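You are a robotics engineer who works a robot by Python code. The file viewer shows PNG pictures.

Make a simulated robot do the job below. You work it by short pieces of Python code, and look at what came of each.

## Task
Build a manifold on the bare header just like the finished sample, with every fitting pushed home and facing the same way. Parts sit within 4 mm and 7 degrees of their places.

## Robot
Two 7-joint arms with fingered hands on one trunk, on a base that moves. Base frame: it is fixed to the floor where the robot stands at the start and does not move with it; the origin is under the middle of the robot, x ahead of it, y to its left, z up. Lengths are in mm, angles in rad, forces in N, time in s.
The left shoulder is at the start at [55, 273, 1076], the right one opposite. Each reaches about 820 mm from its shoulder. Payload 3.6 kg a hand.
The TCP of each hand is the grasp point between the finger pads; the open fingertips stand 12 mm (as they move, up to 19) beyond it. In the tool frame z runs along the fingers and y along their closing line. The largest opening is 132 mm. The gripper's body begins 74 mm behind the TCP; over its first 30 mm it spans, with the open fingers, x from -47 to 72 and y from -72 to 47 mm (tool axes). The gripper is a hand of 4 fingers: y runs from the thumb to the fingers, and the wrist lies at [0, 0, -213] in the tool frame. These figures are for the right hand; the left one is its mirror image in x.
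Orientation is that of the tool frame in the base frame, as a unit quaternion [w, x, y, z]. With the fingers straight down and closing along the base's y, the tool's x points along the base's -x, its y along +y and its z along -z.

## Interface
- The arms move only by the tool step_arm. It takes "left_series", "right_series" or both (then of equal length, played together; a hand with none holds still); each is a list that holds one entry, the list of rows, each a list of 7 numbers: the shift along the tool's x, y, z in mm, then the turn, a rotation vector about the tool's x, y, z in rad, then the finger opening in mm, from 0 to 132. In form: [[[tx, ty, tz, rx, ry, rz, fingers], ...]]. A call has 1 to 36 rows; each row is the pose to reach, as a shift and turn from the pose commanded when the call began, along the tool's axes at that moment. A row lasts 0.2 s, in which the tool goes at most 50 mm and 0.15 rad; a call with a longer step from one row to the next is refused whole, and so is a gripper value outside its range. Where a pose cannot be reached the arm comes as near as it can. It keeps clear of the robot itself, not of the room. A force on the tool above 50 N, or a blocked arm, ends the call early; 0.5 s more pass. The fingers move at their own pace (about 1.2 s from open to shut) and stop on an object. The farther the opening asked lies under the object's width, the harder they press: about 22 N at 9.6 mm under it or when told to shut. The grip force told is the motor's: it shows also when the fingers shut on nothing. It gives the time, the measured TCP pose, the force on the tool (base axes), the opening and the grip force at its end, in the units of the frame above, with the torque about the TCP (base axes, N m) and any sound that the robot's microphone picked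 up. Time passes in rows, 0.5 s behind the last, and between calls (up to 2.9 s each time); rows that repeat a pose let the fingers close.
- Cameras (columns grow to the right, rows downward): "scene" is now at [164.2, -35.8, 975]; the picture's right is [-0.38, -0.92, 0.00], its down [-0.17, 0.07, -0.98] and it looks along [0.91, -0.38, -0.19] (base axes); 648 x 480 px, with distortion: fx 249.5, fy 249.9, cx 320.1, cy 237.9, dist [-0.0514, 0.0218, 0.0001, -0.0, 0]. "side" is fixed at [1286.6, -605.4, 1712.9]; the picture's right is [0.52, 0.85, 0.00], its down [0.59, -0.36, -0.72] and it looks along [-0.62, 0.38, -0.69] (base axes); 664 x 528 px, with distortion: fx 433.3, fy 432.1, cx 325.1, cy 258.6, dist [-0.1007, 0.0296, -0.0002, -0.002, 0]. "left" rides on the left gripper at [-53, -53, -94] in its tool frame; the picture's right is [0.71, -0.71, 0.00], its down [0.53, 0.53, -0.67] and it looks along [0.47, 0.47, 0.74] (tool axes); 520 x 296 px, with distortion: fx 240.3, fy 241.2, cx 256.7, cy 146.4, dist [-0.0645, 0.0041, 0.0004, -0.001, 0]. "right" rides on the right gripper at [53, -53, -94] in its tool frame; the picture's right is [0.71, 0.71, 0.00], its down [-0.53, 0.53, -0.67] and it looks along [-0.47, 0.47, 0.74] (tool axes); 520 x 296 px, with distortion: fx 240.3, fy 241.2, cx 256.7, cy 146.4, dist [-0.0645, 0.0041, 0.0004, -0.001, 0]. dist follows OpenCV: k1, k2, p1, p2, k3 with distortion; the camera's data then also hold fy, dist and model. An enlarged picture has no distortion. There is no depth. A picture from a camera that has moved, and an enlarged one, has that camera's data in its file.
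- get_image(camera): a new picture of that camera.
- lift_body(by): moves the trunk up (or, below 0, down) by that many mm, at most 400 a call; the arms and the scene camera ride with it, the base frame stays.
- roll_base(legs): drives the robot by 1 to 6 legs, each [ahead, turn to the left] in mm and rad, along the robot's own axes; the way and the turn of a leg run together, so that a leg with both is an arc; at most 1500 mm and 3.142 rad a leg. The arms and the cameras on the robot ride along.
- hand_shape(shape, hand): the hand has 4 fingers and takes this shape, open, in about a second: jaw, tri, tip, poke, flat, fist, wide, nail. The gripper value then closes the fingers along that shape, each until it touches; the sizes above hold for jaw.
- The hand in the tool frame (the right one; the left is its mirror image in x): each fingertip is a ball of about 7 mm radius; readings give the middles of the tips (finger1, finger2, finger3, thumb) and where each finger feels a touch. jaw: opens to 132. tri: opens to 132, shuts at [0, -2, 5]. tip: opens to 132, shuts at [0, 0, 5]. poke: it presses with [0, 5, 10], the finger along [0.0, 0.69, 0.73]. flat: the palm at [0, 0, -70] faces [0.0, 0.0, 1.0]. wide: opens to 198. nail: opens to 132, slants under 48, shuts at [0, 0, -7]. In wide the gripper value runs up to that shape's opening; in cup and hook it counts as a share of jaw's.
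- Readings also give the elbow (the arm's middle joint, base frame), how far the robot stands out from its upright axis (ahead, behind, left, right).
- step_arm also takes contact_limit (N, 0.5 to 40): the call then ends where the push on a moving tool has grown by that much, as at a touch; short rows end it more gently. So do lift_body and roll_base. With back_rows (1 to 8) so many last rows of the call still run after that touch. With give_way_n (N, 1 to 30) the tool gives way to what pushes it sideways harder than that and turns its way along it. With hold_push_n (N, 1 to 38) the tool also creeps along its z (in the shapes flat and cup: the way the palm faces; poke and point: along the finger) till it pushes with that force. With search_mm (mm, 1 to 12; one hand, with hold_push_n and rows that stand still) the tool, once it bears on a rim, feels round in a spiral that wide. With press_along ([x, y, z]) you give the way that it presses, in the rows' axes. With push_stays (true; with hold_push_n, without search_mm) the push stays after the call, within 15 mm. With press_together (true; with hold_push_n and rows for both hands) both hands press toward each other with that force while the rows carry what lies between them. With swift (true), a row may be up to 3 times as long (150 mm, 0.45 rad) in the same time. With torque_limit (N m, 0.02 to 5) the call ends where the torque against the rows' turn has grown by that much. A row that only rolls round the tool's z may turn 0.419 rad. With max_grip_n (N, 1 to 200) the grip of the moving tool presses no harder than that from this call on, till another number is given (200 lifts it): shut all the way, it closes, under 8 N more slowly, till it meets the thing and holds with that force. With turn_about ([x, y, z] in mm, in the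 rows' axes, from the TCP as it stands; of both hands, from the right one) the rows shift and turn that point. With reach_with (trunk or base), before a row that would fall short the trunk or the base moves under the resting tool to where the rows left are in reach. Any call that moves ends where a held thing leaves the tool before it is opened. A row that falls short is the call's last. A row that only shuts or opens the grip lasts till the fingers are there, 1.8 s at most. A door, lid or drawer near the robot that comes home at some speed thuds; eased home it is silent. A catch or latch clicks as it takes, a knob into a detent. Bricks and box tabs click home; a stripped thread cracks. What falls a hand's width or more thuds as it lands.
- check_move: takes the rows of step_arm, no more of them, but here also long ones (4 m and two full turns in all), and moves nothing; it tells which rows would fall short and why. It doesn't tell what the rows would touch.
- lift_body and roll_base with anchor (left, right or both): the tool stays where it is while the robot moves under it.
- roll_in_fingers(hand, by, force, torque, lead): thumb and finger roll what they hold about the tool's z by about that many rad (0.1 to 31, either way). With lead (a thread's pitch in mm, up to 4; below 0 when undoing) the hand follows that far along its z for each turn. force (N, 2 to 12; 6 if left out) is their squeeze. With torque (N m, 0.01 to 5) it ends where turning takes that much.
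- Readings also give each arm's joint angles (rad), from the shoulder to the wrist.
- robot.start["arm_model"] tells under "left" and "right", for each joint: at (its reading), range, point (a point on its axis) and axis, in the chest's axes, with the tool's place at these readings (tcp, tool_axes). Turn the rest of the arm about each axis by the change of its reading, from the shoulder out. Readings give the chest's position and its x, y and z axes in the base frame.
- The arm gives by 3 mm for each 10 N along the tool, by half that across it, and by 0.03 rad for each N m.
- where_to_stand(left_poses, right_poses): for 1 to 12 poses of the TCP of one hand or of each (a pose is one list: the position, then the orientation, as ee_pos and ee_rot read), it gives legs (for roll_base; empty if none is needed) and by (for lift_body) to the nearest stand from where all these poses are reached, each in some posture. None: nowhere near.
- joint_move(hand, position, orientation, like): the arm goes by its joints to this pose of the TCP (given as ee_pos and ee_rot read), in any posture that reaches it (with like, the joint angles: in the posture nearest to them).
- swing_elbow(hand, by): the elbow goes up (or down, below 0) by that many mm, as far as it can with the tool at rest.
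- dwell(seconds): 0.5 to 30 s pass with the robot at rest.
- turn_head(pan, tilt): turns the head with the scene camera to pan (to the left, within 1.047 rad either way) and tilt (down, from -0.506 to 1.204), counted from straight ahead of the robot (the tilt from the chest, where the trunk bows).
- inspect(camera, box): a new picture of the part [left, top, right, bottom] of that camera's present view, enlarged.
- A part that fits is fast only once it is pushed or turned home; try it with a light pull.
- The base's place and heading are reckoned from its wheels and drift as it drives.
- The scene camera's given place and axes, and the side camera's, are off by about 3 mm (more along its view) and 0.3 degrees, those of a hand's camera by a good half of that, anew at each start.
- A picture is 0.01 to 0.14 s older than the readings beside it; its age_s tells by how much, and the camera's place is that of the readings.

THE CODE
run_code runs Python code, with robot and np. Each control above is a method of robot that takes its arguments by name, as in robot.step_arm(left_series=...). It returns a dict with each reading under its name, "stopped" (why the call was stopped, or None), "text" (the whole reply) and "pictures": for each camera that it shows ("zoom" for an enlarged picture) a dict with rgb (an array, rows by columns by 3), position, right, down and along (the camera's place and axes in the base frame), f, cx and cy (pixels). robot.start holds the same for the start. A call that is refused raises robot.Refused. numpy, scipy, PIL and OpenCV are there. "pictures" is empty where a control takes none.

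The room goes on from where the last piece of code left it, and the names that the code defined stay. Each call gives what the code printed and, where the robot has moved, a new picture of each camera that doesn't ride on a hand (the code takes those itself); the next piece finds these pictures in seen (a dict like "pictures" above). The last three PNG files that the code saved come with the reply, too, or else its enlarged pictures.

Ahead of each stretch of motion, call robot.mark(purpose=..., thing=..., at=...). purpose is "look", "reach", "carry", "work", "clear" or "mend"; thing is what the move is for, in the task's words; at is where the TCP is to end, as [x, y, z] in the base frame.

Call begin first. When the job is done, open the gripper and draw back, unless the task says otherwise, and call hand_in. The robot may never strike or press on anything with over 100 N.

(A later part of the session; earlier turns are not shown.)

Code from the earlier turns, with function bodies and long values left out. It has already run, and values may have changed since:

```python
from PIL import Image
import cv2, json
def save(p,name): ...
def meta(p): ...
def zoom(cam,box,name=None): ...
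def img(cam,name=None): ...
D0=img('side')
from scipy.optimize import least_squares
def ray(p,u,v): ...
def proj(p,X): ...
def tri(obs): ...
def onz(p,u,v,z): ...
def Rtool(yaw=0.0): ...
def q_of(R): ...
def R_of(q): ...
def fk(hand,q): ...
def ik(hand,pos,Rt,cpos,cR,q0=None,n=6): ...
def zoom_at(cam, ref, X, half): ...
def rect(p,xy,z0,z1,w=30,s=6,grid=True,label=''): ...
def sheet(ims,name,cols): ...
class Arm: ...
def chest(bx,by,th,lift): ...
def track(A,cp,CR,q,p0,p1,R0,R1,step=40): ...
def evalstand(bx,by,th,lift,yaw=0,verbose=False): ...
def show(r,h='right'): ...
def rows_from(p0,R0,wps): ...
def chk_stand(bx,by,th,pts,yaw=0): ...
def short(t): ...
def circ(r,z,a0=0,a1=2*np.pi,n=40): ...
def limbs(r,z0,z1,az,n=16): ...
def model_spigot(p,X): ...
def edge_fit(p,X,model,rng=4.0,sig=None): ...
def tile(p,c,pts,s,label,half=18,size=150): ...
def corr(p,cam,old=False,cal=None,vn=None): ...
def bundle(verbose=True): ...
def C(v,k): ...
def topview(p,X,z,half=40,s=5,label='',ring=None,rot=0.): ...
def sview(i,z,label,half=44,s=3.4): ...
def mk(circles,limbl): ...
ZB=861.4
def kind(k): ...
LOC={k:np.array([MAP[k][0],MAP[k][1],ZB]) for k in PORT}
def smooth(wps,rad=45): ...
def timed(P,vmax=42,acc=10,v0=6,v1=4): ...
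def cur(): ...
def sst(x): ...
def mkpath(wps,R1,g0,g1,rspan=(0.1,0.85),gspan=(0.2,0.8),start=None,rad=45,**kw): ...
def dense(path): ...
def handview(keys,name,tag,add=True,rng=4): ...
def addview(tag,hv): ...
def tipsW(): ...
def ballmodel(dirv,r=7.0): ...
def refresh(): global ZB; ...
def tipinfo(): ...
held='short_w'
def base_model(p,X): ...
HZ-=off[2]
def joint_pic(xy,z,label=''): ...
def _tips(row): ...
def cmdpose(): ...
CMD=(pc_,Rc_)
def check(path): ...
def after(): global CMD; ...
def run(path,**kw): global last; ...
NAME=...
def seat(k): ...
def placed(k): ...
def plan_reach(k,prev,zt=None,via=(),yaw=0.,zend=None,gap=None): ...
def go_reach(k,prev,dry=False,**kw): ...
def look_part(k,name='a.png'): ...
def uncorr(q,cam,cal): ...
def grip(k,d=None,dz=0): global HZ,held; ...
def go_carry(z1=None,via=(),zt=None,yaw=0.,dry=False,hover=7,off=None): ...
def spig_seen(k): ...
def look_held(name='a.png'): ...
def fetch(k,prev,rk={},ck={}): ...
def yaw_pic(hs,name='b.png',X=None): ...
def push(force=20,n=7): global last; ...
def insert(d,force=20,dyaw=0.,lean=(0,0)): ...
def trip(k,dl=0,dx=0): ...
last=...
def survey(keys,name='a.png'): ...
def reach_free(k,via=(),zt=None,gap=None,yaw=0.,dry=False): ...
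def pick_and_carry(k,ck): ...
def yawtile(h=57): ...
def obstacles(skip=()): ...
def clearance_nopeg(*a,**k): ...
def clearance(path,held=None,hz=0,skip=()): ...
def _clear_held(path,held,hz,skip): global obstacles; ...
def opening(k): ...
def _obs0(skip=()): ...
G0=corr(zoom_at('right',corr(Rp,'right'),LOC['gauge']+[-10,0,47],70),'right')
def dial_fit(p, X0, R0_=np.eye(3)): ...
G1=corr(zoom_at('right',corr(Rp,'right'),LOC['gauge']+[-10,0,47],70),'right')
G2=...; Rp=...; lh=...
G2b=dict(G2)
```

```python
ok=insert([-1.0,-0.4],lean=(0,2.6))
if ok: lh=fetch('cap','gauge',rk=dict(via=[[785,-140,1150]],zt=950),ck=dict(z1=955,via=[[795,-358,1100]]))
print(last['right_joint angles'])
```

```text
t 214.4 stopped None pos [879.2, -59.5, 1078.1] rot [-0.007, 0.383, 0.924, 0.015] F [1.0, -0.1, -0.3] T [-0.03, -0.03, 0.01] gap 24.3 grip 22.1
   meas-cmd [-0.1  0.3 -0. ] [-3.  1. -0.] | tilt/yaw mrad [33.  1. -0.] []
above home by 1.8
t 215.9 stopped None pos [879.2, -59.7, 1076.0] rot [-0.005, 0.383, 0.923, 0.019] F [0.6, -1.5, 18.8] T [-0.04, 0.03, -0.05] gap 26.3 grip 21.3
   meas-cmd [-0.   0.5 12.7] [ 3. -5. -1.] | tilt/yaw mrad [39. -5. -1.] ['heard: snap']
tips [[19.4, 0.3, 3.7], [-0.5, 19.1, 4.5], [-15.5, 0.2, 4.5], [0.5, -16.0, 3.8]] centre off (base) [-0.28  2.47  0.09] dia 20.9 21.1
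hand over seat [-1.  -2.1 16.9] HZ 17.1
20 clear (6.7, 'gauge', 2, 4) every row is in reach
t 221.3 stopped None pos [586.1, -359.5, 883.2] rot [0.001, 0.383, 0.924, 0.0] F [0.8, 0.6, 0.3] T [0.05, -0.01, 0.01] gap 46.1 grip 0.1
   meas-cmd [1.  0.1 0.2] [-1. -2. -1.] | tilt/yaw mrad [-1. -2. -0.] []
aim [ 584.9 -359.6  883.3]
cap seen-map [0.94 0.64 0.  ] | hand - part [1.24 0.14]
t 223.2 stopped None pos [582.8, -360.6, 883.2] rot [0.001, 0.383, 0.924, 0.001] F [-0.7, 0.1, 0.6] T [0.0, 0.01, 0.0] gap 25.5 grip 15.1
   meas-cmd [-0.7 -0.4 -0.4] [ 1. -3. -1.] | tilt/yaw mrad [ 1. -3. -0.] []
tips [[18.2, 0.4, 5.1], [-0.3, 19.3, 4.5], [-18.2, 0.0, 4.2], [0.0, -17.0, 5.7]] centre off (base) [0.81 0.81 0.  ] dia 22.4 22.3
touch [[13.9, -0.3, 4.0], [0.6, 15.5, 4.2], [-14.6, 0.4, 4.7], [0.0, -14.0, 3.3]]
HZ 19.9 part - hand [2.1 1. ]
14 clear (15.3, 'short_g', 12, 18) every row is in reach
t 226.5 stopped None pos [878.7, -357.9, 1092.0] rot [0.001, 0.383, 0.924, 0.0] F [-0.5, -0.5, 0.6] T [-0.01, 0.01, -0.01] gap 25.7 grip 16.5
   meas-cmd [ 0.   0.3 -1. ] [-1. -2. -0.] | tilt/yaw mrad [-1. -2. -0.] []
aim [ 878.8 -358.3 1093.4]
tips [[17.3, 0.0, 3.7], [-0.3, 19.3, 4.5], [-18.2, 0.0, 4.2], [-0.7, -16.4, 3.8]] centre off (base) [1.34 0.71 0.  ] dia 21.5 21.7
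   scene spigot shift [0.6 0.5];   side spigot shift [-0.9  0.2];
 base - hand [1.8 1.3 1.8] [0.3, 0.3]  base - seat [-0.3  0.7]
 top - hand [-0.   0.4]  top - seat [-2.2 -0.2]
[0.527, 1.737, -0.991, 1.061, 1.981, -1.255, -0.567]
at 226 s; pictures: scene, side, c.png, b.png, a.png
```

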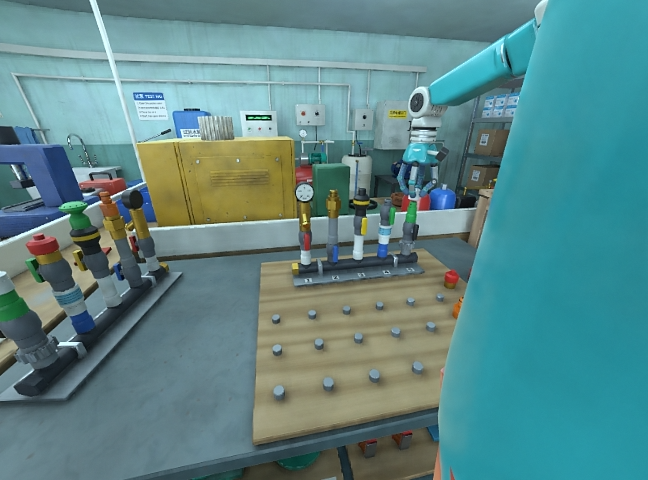

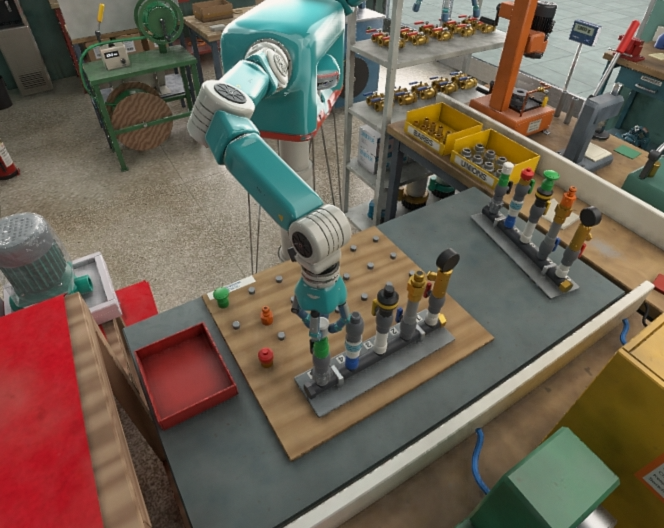

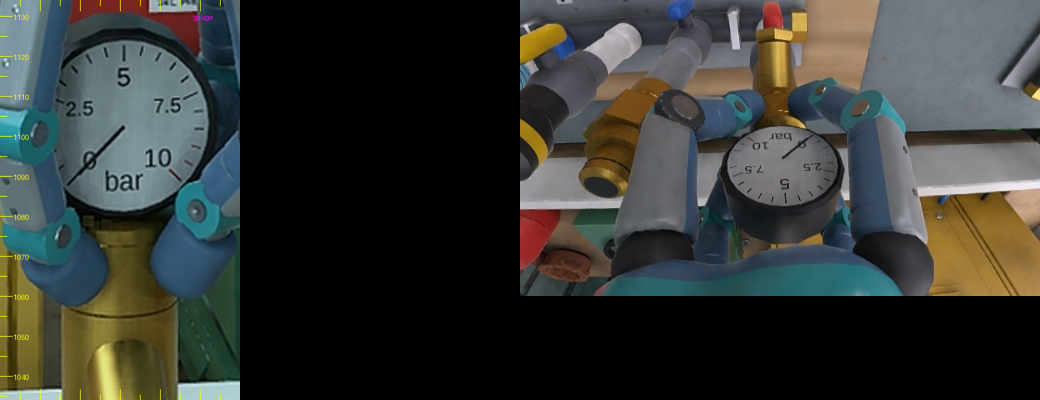

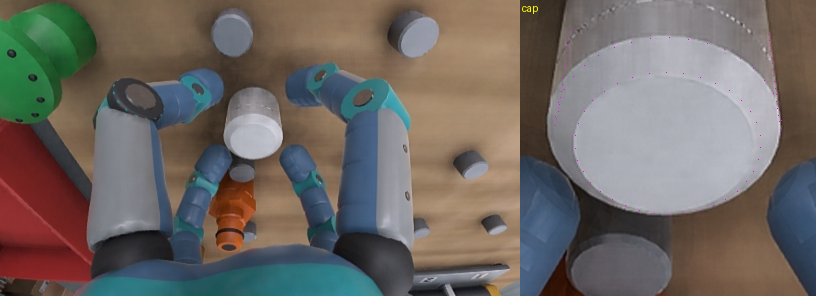

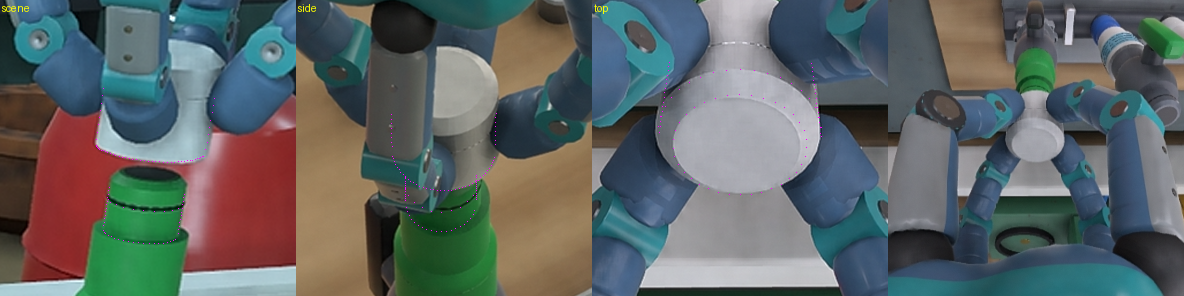

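```python
ok=insert([-0.5,-0.5],lean=(-0.4,-0.4))
if ok: lh=fetch('vent','cap',rk=dict(via=[[790,-405,1090]],zt=1000),ck=dict(z1=1020,via=[[800,-300,1130]]))
print(last['right_joint angles'])
```

```text
t 228.2 stopped None pos [879.7, -359.0, 1074.8] rot [-0.004, 0.384, 0.923, -0.008] F [0.6, 0.1, 4.6] T [0.02, 0.01, -0.04] gap 26.0 grip 21.9
   meas-cmd [ 0.8 -0.7  2.4] [ 2. -1. -3.] | tilt/yaw mrad [-12.  14.  -3.] []
above home by 4.4
t 230.0 stopped None pos [878.1, -358.1, 1067.2] rot [0.001, 0.385, 0.923, -0.008] F [0.1, 0.3, 18.6] T [-0.03, -0.02, 0.03] gap 26.2 grip 21.8
   meas-cmd [-0.8  0.5 10.4] [ -1. -10.  -5.] | tilt/yaw mrad [-16.   4.  -5.] ['heard: snap']
tips [[17.3, 0.0, 3.7], [0.4, 17.5, 3.8], [-18.2, 0.0, 4.2], [-0.1, -15.9, 4.3]] centre off (base) [ 0.89  0.24 -0.01] dia 21.5 19.4
hand over seat [-2.7 -0.8 16.7] HZ 19.9
13 clear (5.8, 'cap', 1, 4) every row is in reach
t 233.8 stopped None pos [756.6, -429.5, 896.5] rot [-0.001, 0.383, 0.924, 0.0] F [0.7, -0.2, -0.9] T [0.0, -0.03, 0.01] gap 51.5 grip 0.0
   meas-cmd [-0.5 -0.4  1.2] [ 1.  2. -1.] | tilt/yaw mrad [ 1.  2. -0.] []
aim [ 757.7 -428.7  895.3]
vent seen-map [0.63 0.65 0.  ] | hand - part [-1.06 -0.76]
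t 235.4 stopped None pos [757.6, -428.9, 895.6] rot [-0.001, 0.383, 0.924, 0.0] F [-0.3, -0.6, 0.9] T [0.0, -0.04, 0.01] gap 29.6 grip 15.1
   meas-cmd [-1.1 -0.1  0.4] [ 1.  2. -1.] | tilt/yaw mrad [ 1.  2. -0.] []
tips [[21.4, -0.2, 5.1], [0.1, 20.5, 5.1], [-19.3, -0.2, 5.3], [0.0, -20.5, 5.2]] centre off (base) [-0.74  0.74  0.  ] dia 26.7 27.0
touch [[16.9, 0.3, 5.5], [-0.3, 16.8, 5.0], [-16.5, -0.1, 4.5], [-0.5, -16.9, 4.5]]
HZ 32.3 part - hand [0.1 0.2]
13 clear (15.5, 'v_green', 11, 18) every row is in reach
t 238.5 stopped None pos [880.5, -281.0, 1115.7] rot [-0.001, 0.383, 0.924, -0.001] F [0.5, -0.1, -0.1] T [0.03, 0.0, -0.01] gap 29.6 grip 22.3
   meas-cmd [-0.2  1.5  0.7] [-1.  3. -0.] | tilt/yaw mrad [-1.  3. -0.] []
aim [ 880.7 -282.5 1114.7]
tips [[21.3, -0.2, 3.4], [0.1, 20.5, 5.1], [-19.3, -0.2, 5.3], [0.4, -20.4, 5.2]] centre off (base) [-0.67  0.74  0.  ] dia 26.6 26.9
   scene spigot shift [0.5 0.8];   side spigot shift [ 0.1 -0.1];
 base - hand [0.5 1.7 1.5] [0.2, 0.2]  base - seat [0.1 3. ]
 top - hand [-2.4  0.6]  top - seat [-2.7  2. ]
[0.555, 1.662, -0.778, 1.176, 1.778, -1.393, -0.332]
at 238 s; pictures: scene, side, c.png, b.png, a.png
```

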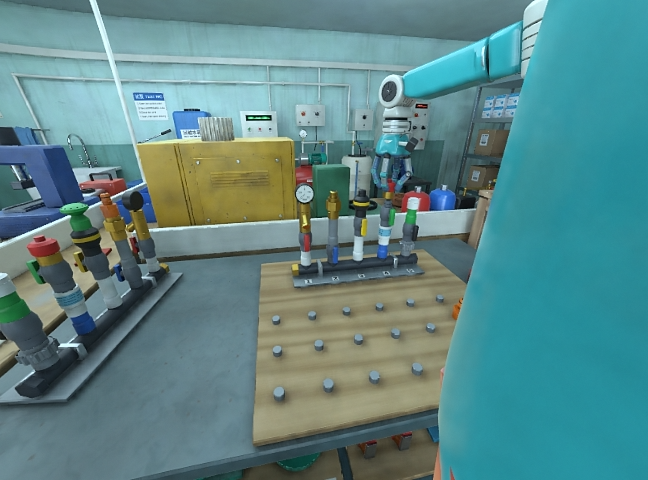

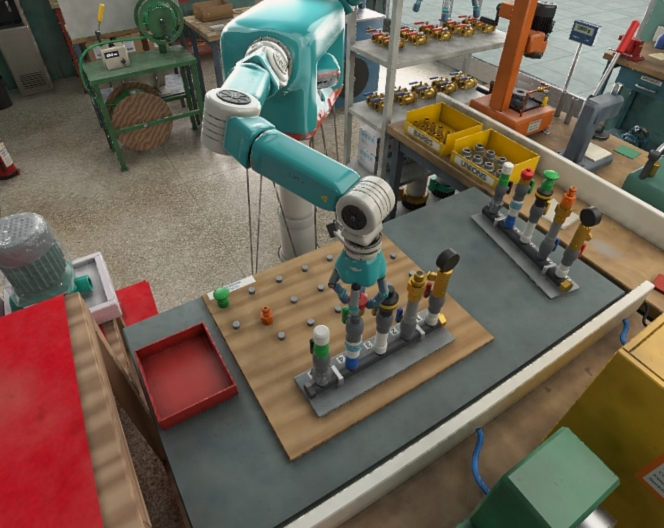

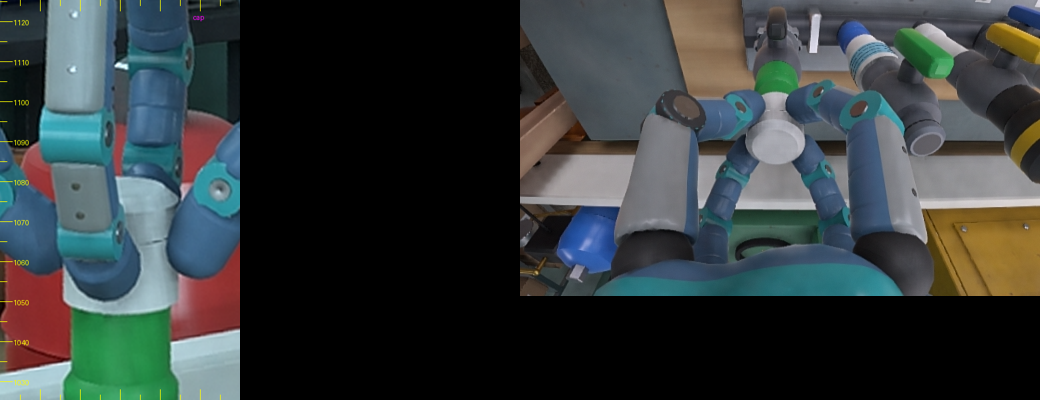

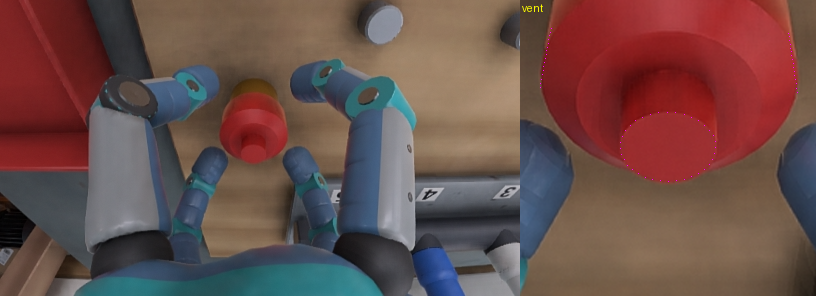

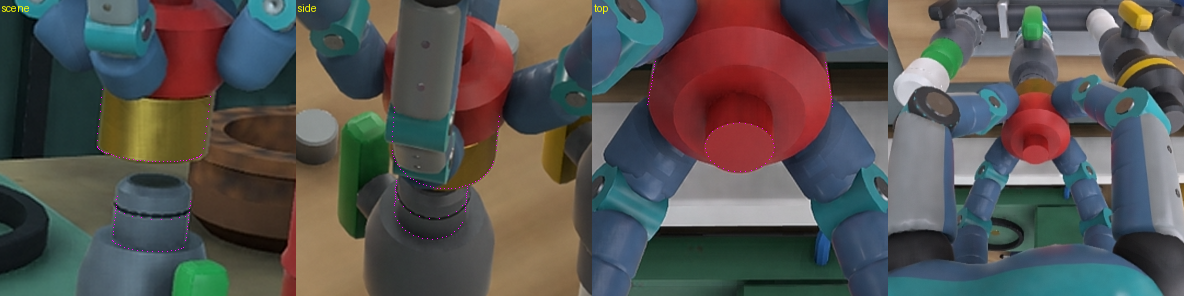

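```python
ok=insert([0.1,-2.6],lean=(-1.2,-0.8))
if ok: lh=fetch('orange','vent',rk=dict(via=[[790,-325,1120]],zt=970,yaw=-0.41),ck=dict(z1=965,via=[[785,-150,1165]]))
if lh: yawtile(27)
print(last['right_joint angles'])
```

```text
t 240.0 stopped None pos [881.5, -283.6, 1093.8] rot [-0.007, 0.384, 0.923, -0.011] F [0.0, -0.1, -1.1] T [-0.01, 0.02, -0.01] gap 29.6 grip 21.9
   meas-cmd [-0.3  0.8  0.3] [ 1. -4. -3.] | tilt/yaw mrad [-15.  21.  -3.] []
above home by 2.1
t 241.6 stopped None pos [882.3, -283.9, 1089.0] rot [-0.002, 0.385, 0.923, -0.008] F [0.0, 0.0, 18.1] T [-0.01, 0.03, 0.01] gap 30.3 grip 21.5
   meas-cmd [ 0.4  0.3 11.5] [  3. -15.  -5.] | tilt/yaw mrad [-13.  10.  -5.] ['heard: snap']
tips [[20.5, 0.2, 4.0], [0.3, 19.7, 4.4], [-19.3, -0.2, 5.3], [-0.3, -19.8, 4.3]] centre off (base) [-0.46  0.39 -0.  ] dia 25.8 25.5
hand over seat [ 1.5 -1.5 29.6] HZ 32.3
16 clear (3.7, 'peg', 13, 12) every row is in reach
t 246.2 stopped None pos [647.3, -375.2, 890.4] rot [-0.001, 0.561, 0.828, -0.001] F [0.4, 0.1, -0.5] T [-0.01, -0.02, 0.0] gap 48.2 grip 0.1
   meas-cmd [-0.7  0.   1.1] [-1.  3.  4.] | tilt/yaw mrad [  -1.    3. -406.] []
aim [ 648.4 -375.1  889.8]
orange seen-map [0.67 1.29 0.  ] | hand - part [-1.07 -0.05]
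t 247.8 stopped None pos [647.5, -375.6, 889.1] rot [-0.001, 0.561, 0.828, -0.001] F [0.4, 1.2, 1.2] T [-0.01, -0.01, 0.04] gap 25.5 grip 22.0
   meas-cmd [-2.  -0.1 -0.1] [-1.  3.  4.] | tilt/yaw mrad [  -1.    3. -406.] []
tips [[18.0, -0.5, 4.9], [0.7, 17.6, 5.1], [-17.4, -0.5, 4.2], [-0.4, -18.0, 4.7]] centre off (base) [-0.3  0.2  0. ] dia 21.4 21.6
touch [[15.2, 0.6, 5.7], [1.4, 13.4, 5.0], [-13.9, -0.4, 5.1], [-1.4, -14.9, 3.3]]
HZ 25.8 part - hand [0.9 0.5]
16 clear (15.4, 'hex', 14, 18) every row is in reach
t 251.5 stopped None pos [879.4, -131.6, 1140.2] rot [0.001, 0.383, 0.924, 0.001] F [0.4, -0.2, -0.1] T [-0.01, -0.01, 0.04] gap 25.5 grip 22.6
   meas-cmd [-0.1  1.2 -0. ] [ 1. -2. -0.] | tilt/yaw mrad [ 1. -3. -0.] []
aim [ 879.5 -133.  1140.1]
tips [[18.0, -0.5, 4.9], [0.7, 17.6, 5.1], [-17.4, -0.5, 4.2], [-0.4, -18.0, 4.7]] centre off (base) [-0.35  0.07 -0.  ] dia 21.4 21.6
   scene spigot shift [-0.3 -0.3];   side spigot shift [ 0.4 -0.1];
 base - hand [-0.  -0.4  0.6] [0.1, 0.1]  base - seat [-1.   0.6]
 top - hand [-1. -0.]  top - seat [-2.   0.9]
[0.798, 1.37, -0.644, 1.22, 1.475, -1.649, -0.024]
at 251 s; pictures: scene, side, b.png, a.png, c2.png
```

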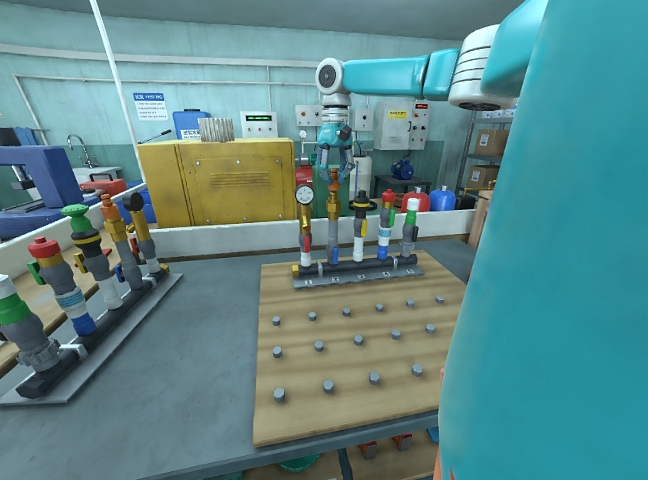

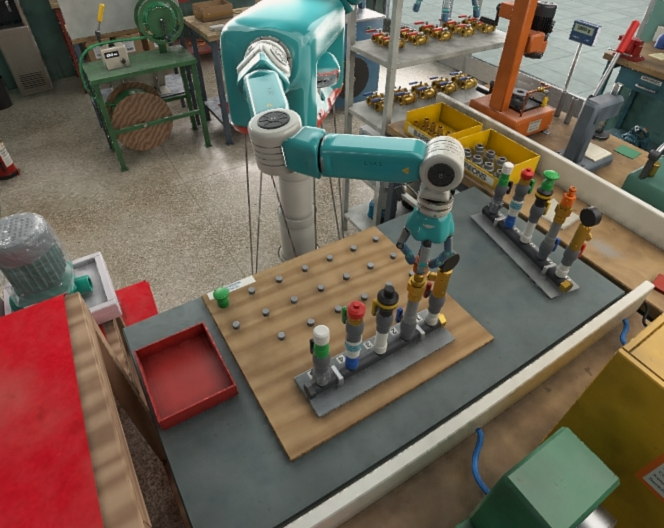

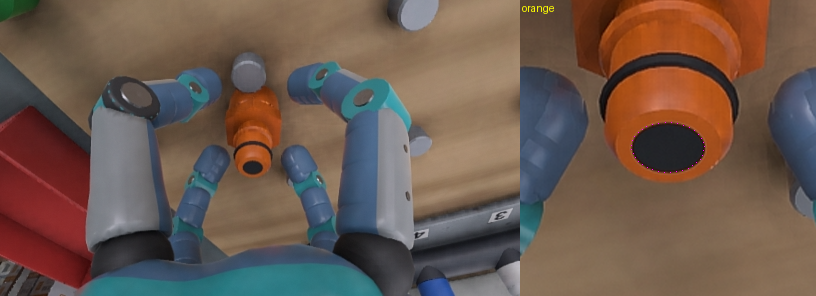

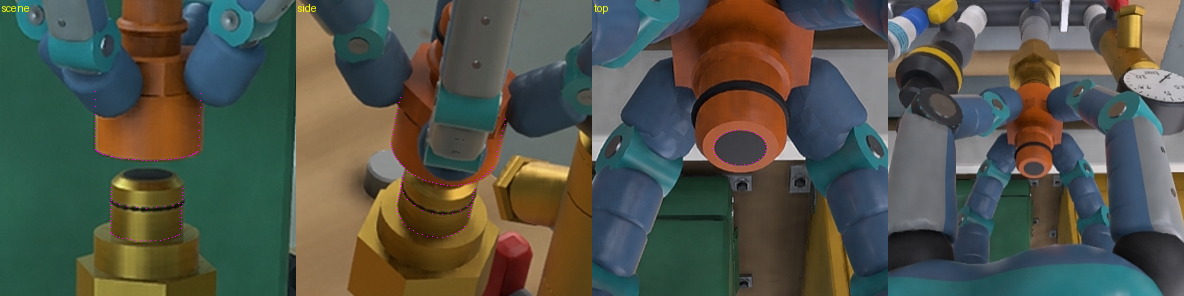

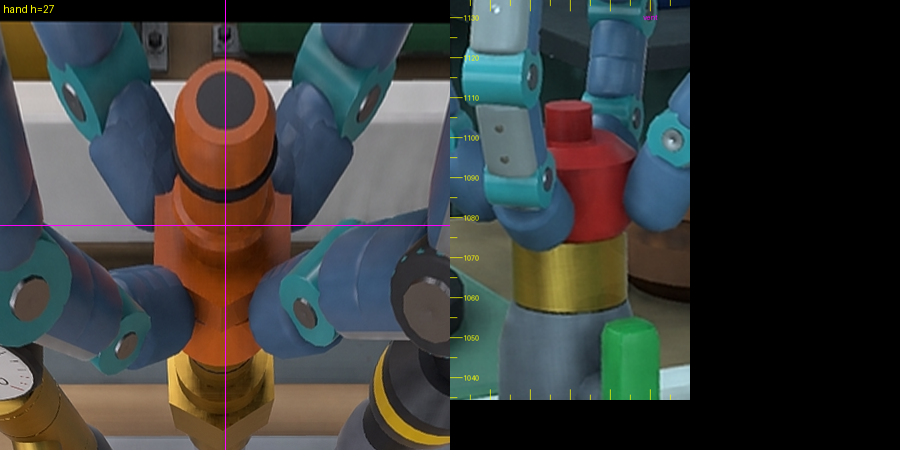

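```python
ok=insert([1.2,-0.3])
if ok and go_reach('rose','orange',via=[[780,-225,1165],[590,-420,1000]],zt=965):
    Rp=img('right'); Image.fromarray(Rp['rgb']).resize((1040,592),Image.LANCZOS).save('b.png'); print('hand - part',(cur()[0]-LOC['rose']).round(1))
    X=LOC['rose']; ims=[]
    for cam,ref in (('right',Rp),('side',D0)):
        p=corr(zoom_at(cam,corr(ref,cam),X,50),cam); c,pts,sc,s_=edge_fit(p,X,base_model,rng=3); print(cam,(onz(p,*c,X[2])-X).round(1)); ims.append(tile(p,c,pts,s_,cam,half=40,size=296))
    sheet(ims,'a.png',2)
print(last['right_joint angles'])
```

```text
t 253.0 stopped None pos [880.1, -133.1, 1122.8] rot [0.002, 0.382, 0.924, 0.002] F [-0.1, 0.9, 5.2] T [-0.01, 0.01, 0.0] gap 25.3 grip 21.9
   meas-cmd [-0.5  0.2  3.7] [ 2. -5.  1.] | tilt/yaw mrad [ 2. -5.  1.] []
above home by 5.7
t 254.9 stopped None pos [880.8, -132.5, 1115.6] rot [0.004, 0.383, 0.924, 0.005] F [-0.4, -0.3, 16.7] T [-0.04, 0.05, 0.02] gap 26.1 grip 21.7
   meas-cmd [ 0.3  0.9 11.8] [  6. -11.  -0.] | tilt/yaw mrad [  6. -11.  -0.] ['heard: snap']
tips [[18.0, -0.5, 4.9], [0.6, 17.4, 3.5], [-17.4, -0.5, 4.2], [-0.4, -18.0, 4.7]] centre off (base) [-0.42  0.   -0.  ] dia 21.4 21.4
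hand over seat [ 0.4  0.1 24.3] HZ 25.8
20 clear (6.8, 'orange', 0, 0) every row is in reach
t 260.2 stopped None pos [540.5, -449.3, 882.8] rot [0.0, 0.383, 0.924, 0.0] F [0.4, 0.3, 0.5] T [-0.05, 0.02, 0.01] gap 57.3 grip 0.1
   meas-cmd [-0.4 -1.4  0.4] [ 0.  0. -0.] | tilt/yaw mrad [ 0.  0. -0.] []
aim [ 541.4 -448.1  881.8]
hand - part [-0.9 -1.2 19.5]
right [-1.7  0.2  0. ]
side [-0.3 -0.5  0. ]
[-0.103, 1.796, -1.539, 1.92, 2.615, 0.143, -1.089]
at 260 s; pictures: scene, side, c.png, b.png, a.png
```

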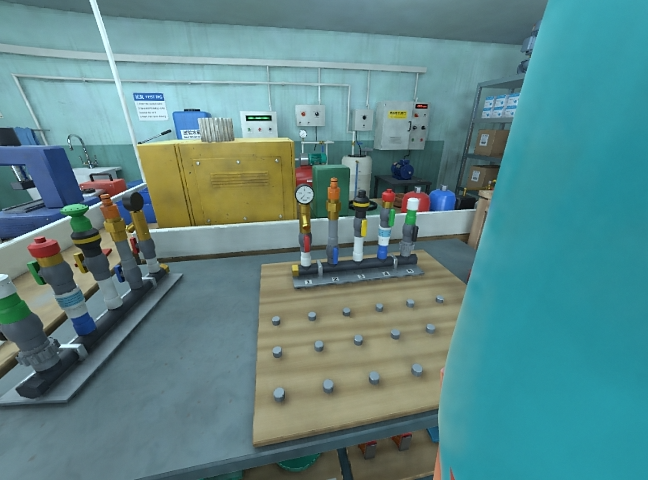

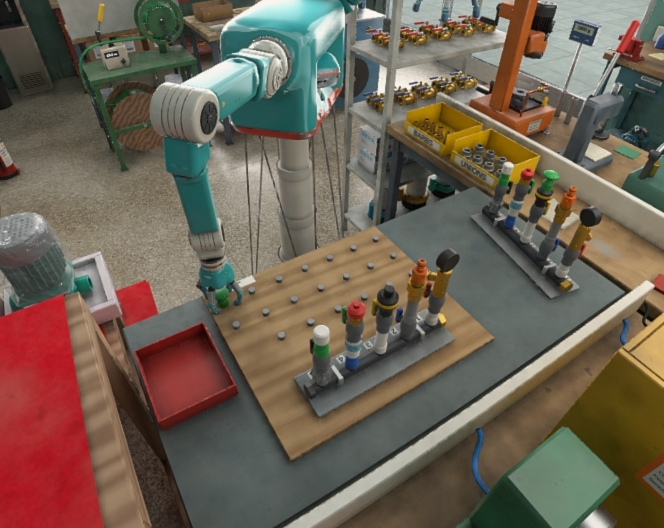

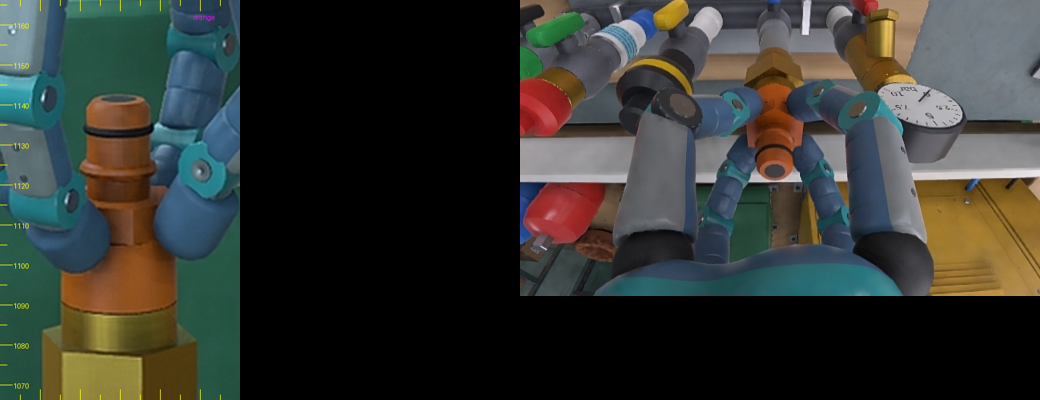

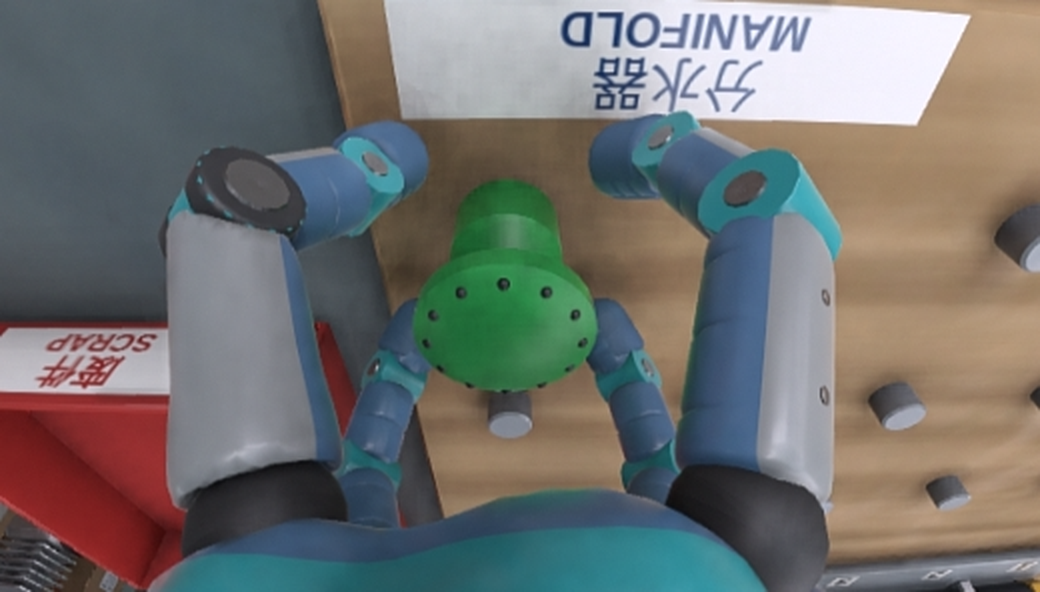

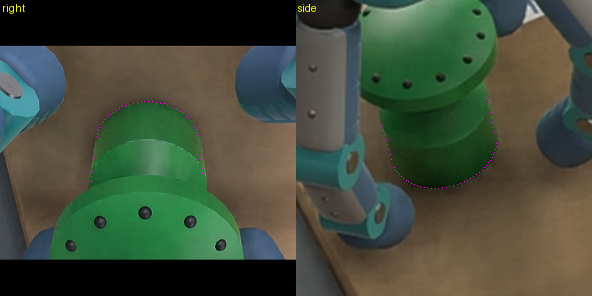

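```python
grip('rose',d=[0.2,0.3],dz=-0.8)
print(last['right_joint angles'])
if go_carry(z1=950,via=[[620,-400,1010],[785,-225,1155]]): lh=look_held()
print(last['right_joint angles'])
```

```text
t 262.1 stopped None pos [541.0, -449.0, 882.4] rot [0.001, 0.383, 0.924, 0.001] F [0.5, -0.3, 0.3] T [-0.01, 0.01, -0.03] gap 31.8 grip 20.0
   meas-cmd [-0.8 -1.   1. ] [ 1. -2. -0.] | tilt/yaw mrad [ 1. -3. -0.] []
tips [[18.4, 0.5, 3.5], [1.1, 17.3, 2.3], [-16.7, -0.1, 3.6], [0.3, -20.7, 4.0]] centre off (base) [-1.8  -0.6  -0.01] dia 21.1 24.0
touch [[15.0, -1.5, 2.3], [0.9, 13.2, 3.6], [-14.6, -0.7, 2.9], [0.5, -15.4, 3.3]]
HZ 19.1 part - hand [0.4 0.9]
[-0.098, 1.794, -1.543, 1.918, 2.62, 0.143, -1.094]
18 clear (14.9, 'reg', 16, 18) right hand would fall short: row 19 (row 19: joint 1, 2, 5 at its end (1 is at the shoulder); short by 36.0 mm and 0.0 rad; another posture of the arm reaches the last pose; with reach_with the robot looks for a place from which the rows are in reach)
NOT RUN
[-0.098, 1.794, -1.543, 1.918, 2.62, 0.143, -1.094]
at 262 s; pictures: scene, side
```

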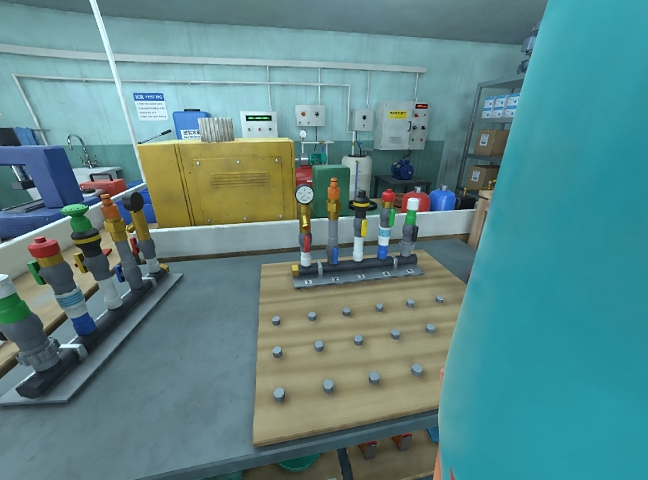

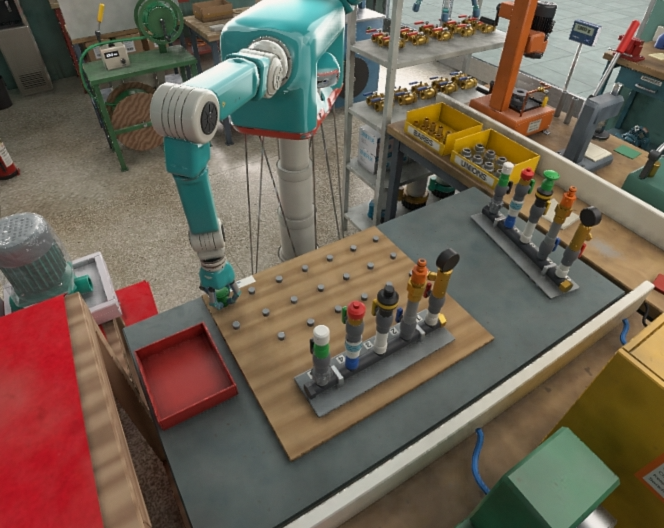

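```python
def carry_path(z1,via,hover=7):
    k=held; pm,_=cur(); p0=CMD[0].copy(); s=seat(k); o=np.array([-0.8,0.2,0]); end=s-o+[0,0,16+HZ+hover]
    return mkpath([[p0[0],p0[1],z1],*via,[end[0],end[1],end[2]+22],end],Rtool(0),0,0,start=CMD,rad=36,vmax=42,acc=9,v0=4),end
cands={'A':(925,[[600,-370,945],[785,-225,1155]]),'B':(925,[[570,-340,940],[700,-230,1040],[790,-210,1155]]),'C':(925,[[680,-420,950],[785,-240,1155]]),'D':(925,[[660,-330,945],[785,-215,1155]]),'E':(980,[[785,-225,1155]]),'F':(925,[[740,-400,960],[790,-240,1155]])}
for n,(z1,via) in cands.items():
    path,end=carry_path(z1,via); ext=[(end-[0,0,d],Rtool(0),0) for d in (12,24,36)]+[(end+[0,0,60],Rtool(0),0),(end+[-150,0,70],Rtool(0),0)]
    print(n,len(path),clearance(dense(path)[:-3],held,HZ),short(check(path+ext)))
```

```text
A 18 (14.8, 'reg', 16, 18) 4, 19, 20, 21:joint 5 at its end (1 :29.0
B 18 (15.4, 'reg', 16, 18) 4, 5, 6, 7, 8, 9, 19, 20, 21:joint 5 at its end (1 :35.0
C 18 (15.2, 'reg', 16, 18) 19, 20, 21:joint 1, 2, 5 at its e:13.0
D 18 (15.1, 'reg', 16, 18) 4, 5, 6, 7, 8, 19, 20, 21:joint 5 at its end (1 :33.0
E 18 (15.2, 'reg', 16, 18) ok
F 18 (15.5, 'reg', 16, 18) 19, 20, 21:joint 1, 2, 5 at its e:13.0
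at 262 s; pictures: scene, side
```

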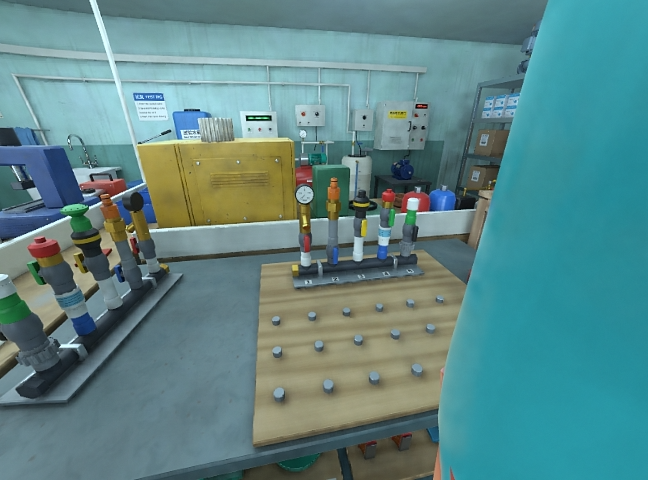

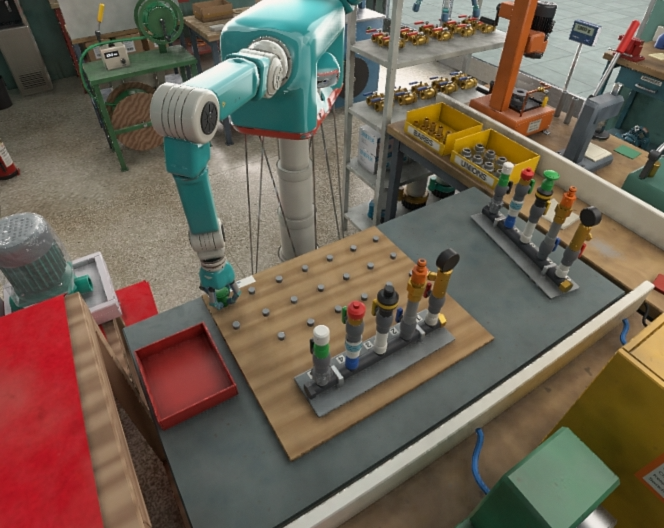

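```python
for z1 in (965,980,1000,1020):
    path,end=carry_path(z1,[[785,-225,1155]]); ext=[(end-[0,0,d],Rtool(0),0) for d in (12,24,36)]+[(end+[0,0,60],Rtool(0),0),(end+[-150,0,70],Rtool(0),0)]
    res_=short(check(path+ext)); print(z1,res_)
    if z1==1000: good=(res_=='ok')
path,end=carry_path(1000 if good else 980,[[785,-225,1155]]); ext=[(end-[0,0,d],Rtool(0),0) for d in (12,24,36)]
n=next(i for i,p in enumerate(path) if p[0][0]>700)
robot.mark(purpose='carry',thing=NAME['rose'],at=[float(v) for v in end-[0,0,23]])
run(path[:n+1]); print(last['right_joint angles']); ck=short(check(path[n+1:]+ext)); print(ck)
if ck=='ok' and last['stopped'] is None and last['right_joint angles'][5]<0:
    run(path[n+1:]); tipinfo(); lh=look_held(); print(last['right_joint angles'])
```

```text
965 ok
980 ok
1000 ok
1020 ok
t 265.5 stopped None pos [717.3, -286.8, 1110.5] rot [0.001, 0.383, 0.924, 0.0] F [0.4, -0.2, 0.5] T [0.0, 0.0, -0.01] gap 32.4 grip 21.9
   meas-cmd [-0.3 -0.4 -1.6] [-1. -2. -0.] | tilt/yaw mrad [-1. -2. -0.] []
[0.342, 2.204, -1.023, 2.0, 2.021, -0.831, -0.101]
ok
t 267.4 stopped None pos [880.8, -206.6, 1132.1] rot [0.0, 0.383, 0.924, 0.0] F [-0.5, -0.3, 0.6] T [-0.02, -0.01, -0.03] gap 32.4 grip 21.7
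   meas-cmd [-0.6  1.2 -2. ] [ 0.  0. -0.] | tilt/yaw mrad [ 0.  0. -0.] []
tips [[18.0, 0.7, 2.2], [0.5, 15.8, 2.1], [-16.7, -0.1, 3.6], [0.3, -18.3, 3.4]] centre off (base) [-1.34 -0.42  0.  ] dia 20.7 20.1
   scene spigot shift [0.1 0.8];   side spigot shift [ 0.6 -0. ];
 base - hand [0.2 0.4 2.3] [0.4, 0.4]  base - seat [0.4 1.2]
[0.679, 1.534, -0.705, 1.223, 1.623, -1.52, -0.159]
at 267 s; pictures: scene, side, a.png
```

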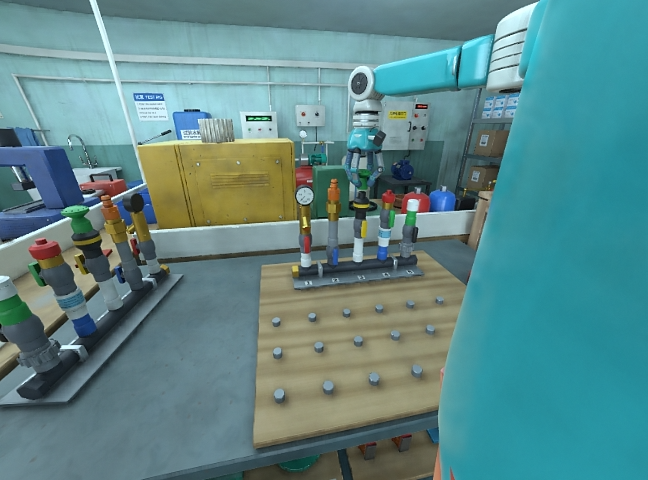

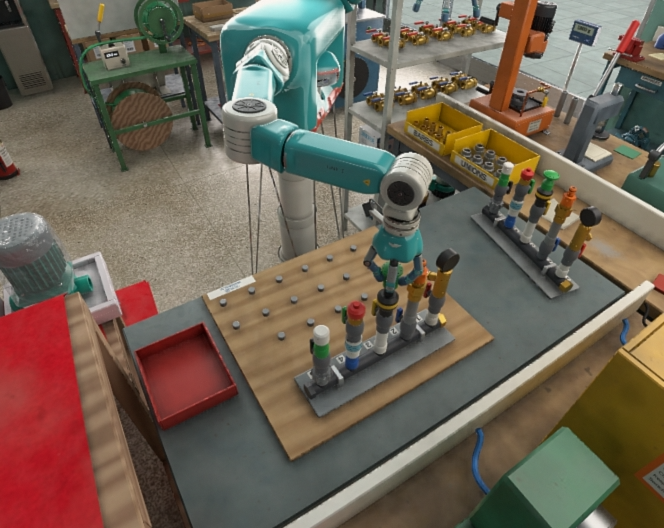

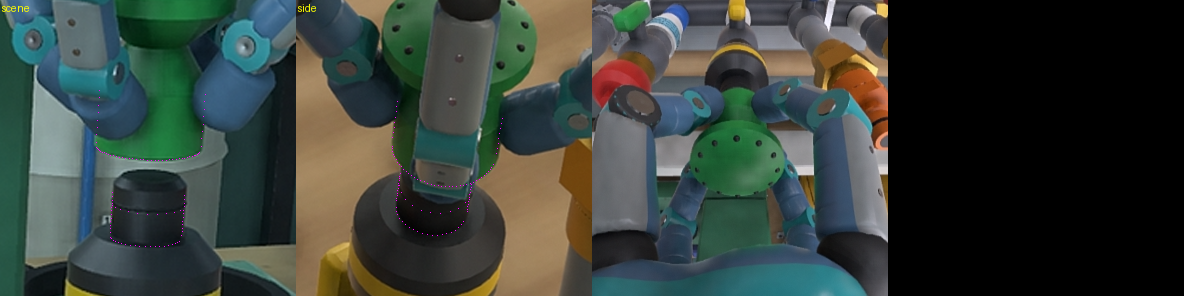

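```python
ok=insert([0.3,-1.1]); print(ok)
```

```text
t 269.9 stopped None pos [881.8, -207.9, 1112.2] rot [0.001, 0.383, 0.924, 0.0] F [0.4, -0.1, 0.1] T [-0.03, -0.02, -0.03] gap 32.4 grip 22.3
   meas-cmd [0.  0.9 0.3] [-1. -2. -0.] | tilt/yaw mrad [-1. -2. -0.] []
above home by 1.8
t 271.6 stopped None pos [882.3, -207.4, 1107.6] rot [0.004, 0.383, 0.924, 0.004] F [-0.4, -1.8, 20.0] T [0.01, 0.18, 0.03] gap 34.0 grip 21.6
   meas-cmd [ 0.5  0.8 12.8] [  4. -10.  -0.] | tilt/yaw mrad [  4. -10.  -0.] ['heard: snap']
tips [[18.2, -0.2, 1.1], [0.3, 15.7, 1.8], [-16.2, -0.1, 1.9], [0.3, -18.3, 3.4]] centre off (base) [-1.63 -0.21 -0.02] dia 20.4 20.0
hand over seat [ 1.8  0.  16.3] HZ 19.1
True
at 272 s; pictures: scene, side, c.png
```

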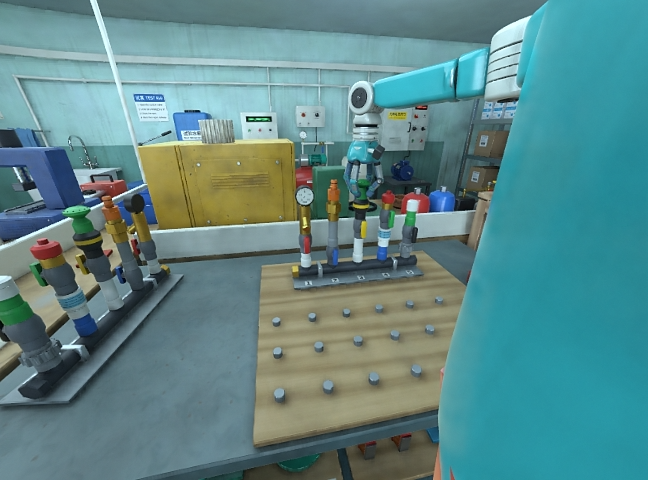

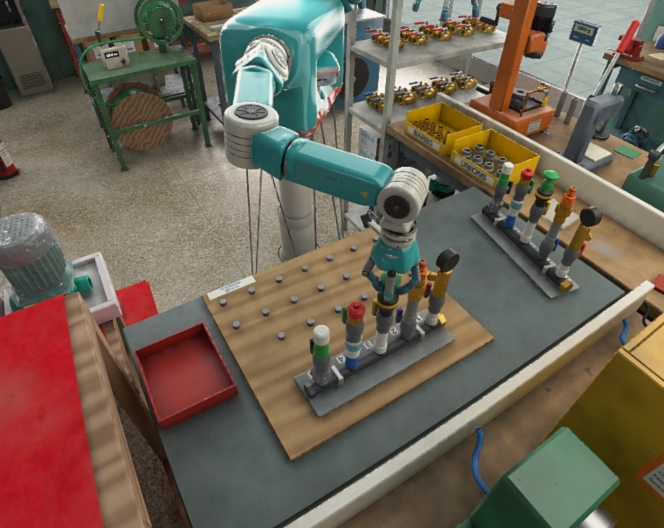

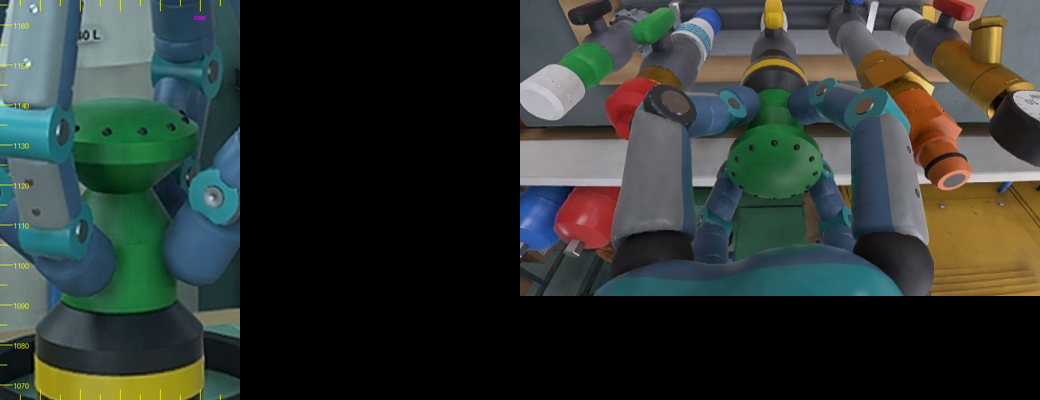

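```python
pm,_=cur(); p0=np.array([CMD[0][0],CMD[0][1],pm[2]]); endp=np.array([740,-215,1215.])
head=[(p0,CMD[1],0),(p0,CMD[1],62)]
body=mkpath([[p0[0],p0[1],1195],endp],Rtool(0),62,100,start=(p0,CMD[1]),rad=36,vmax=40,acc=10,gspan=(0.5,0.95))
cl=clearance(dense(body)); ck=check(head+body); print(cl,ck)
if cl[0]>3 and 'every row' in ck:
    robot.mark(purpose='clear',thing='finished manifold',at=[float(v) for v in endp]); run(head+body)
    sv=survey(['orange','vent','cap'],'c.png')
    za=zoom('scene',[275,170,440,295],'a.png'); zb=zoom('side',[285,240,480,420],'b.png')
```

```text
(9.6, 'rose', 1, 0) every row is in reach
t 275.2 stopped None pos [739.9, -216.5, 1215.2] rot [0.001, 0.383, 0.924, 0.0] F [-0.2, -0.9, 0.1] T [0.01, 0.03, 0.01] gap 97.2 grip 0.1
   meas-cmd [-0.2 -1.8  0.2] [-1. -2. -0.] | tilt/yaw mrad [-1. -2. -0.] []
orange top - nominal [ 0.5 -0.4  0.8] [0.7, 0.7]
vent top - nominal [0.1 0.  0.5] [0.4, 0.4]
cap top - nominal [0.4 0.4 0.2] [0.5, 0.5]
at 275 s; pictures: scene, side, c.png, a.png, b.png
```

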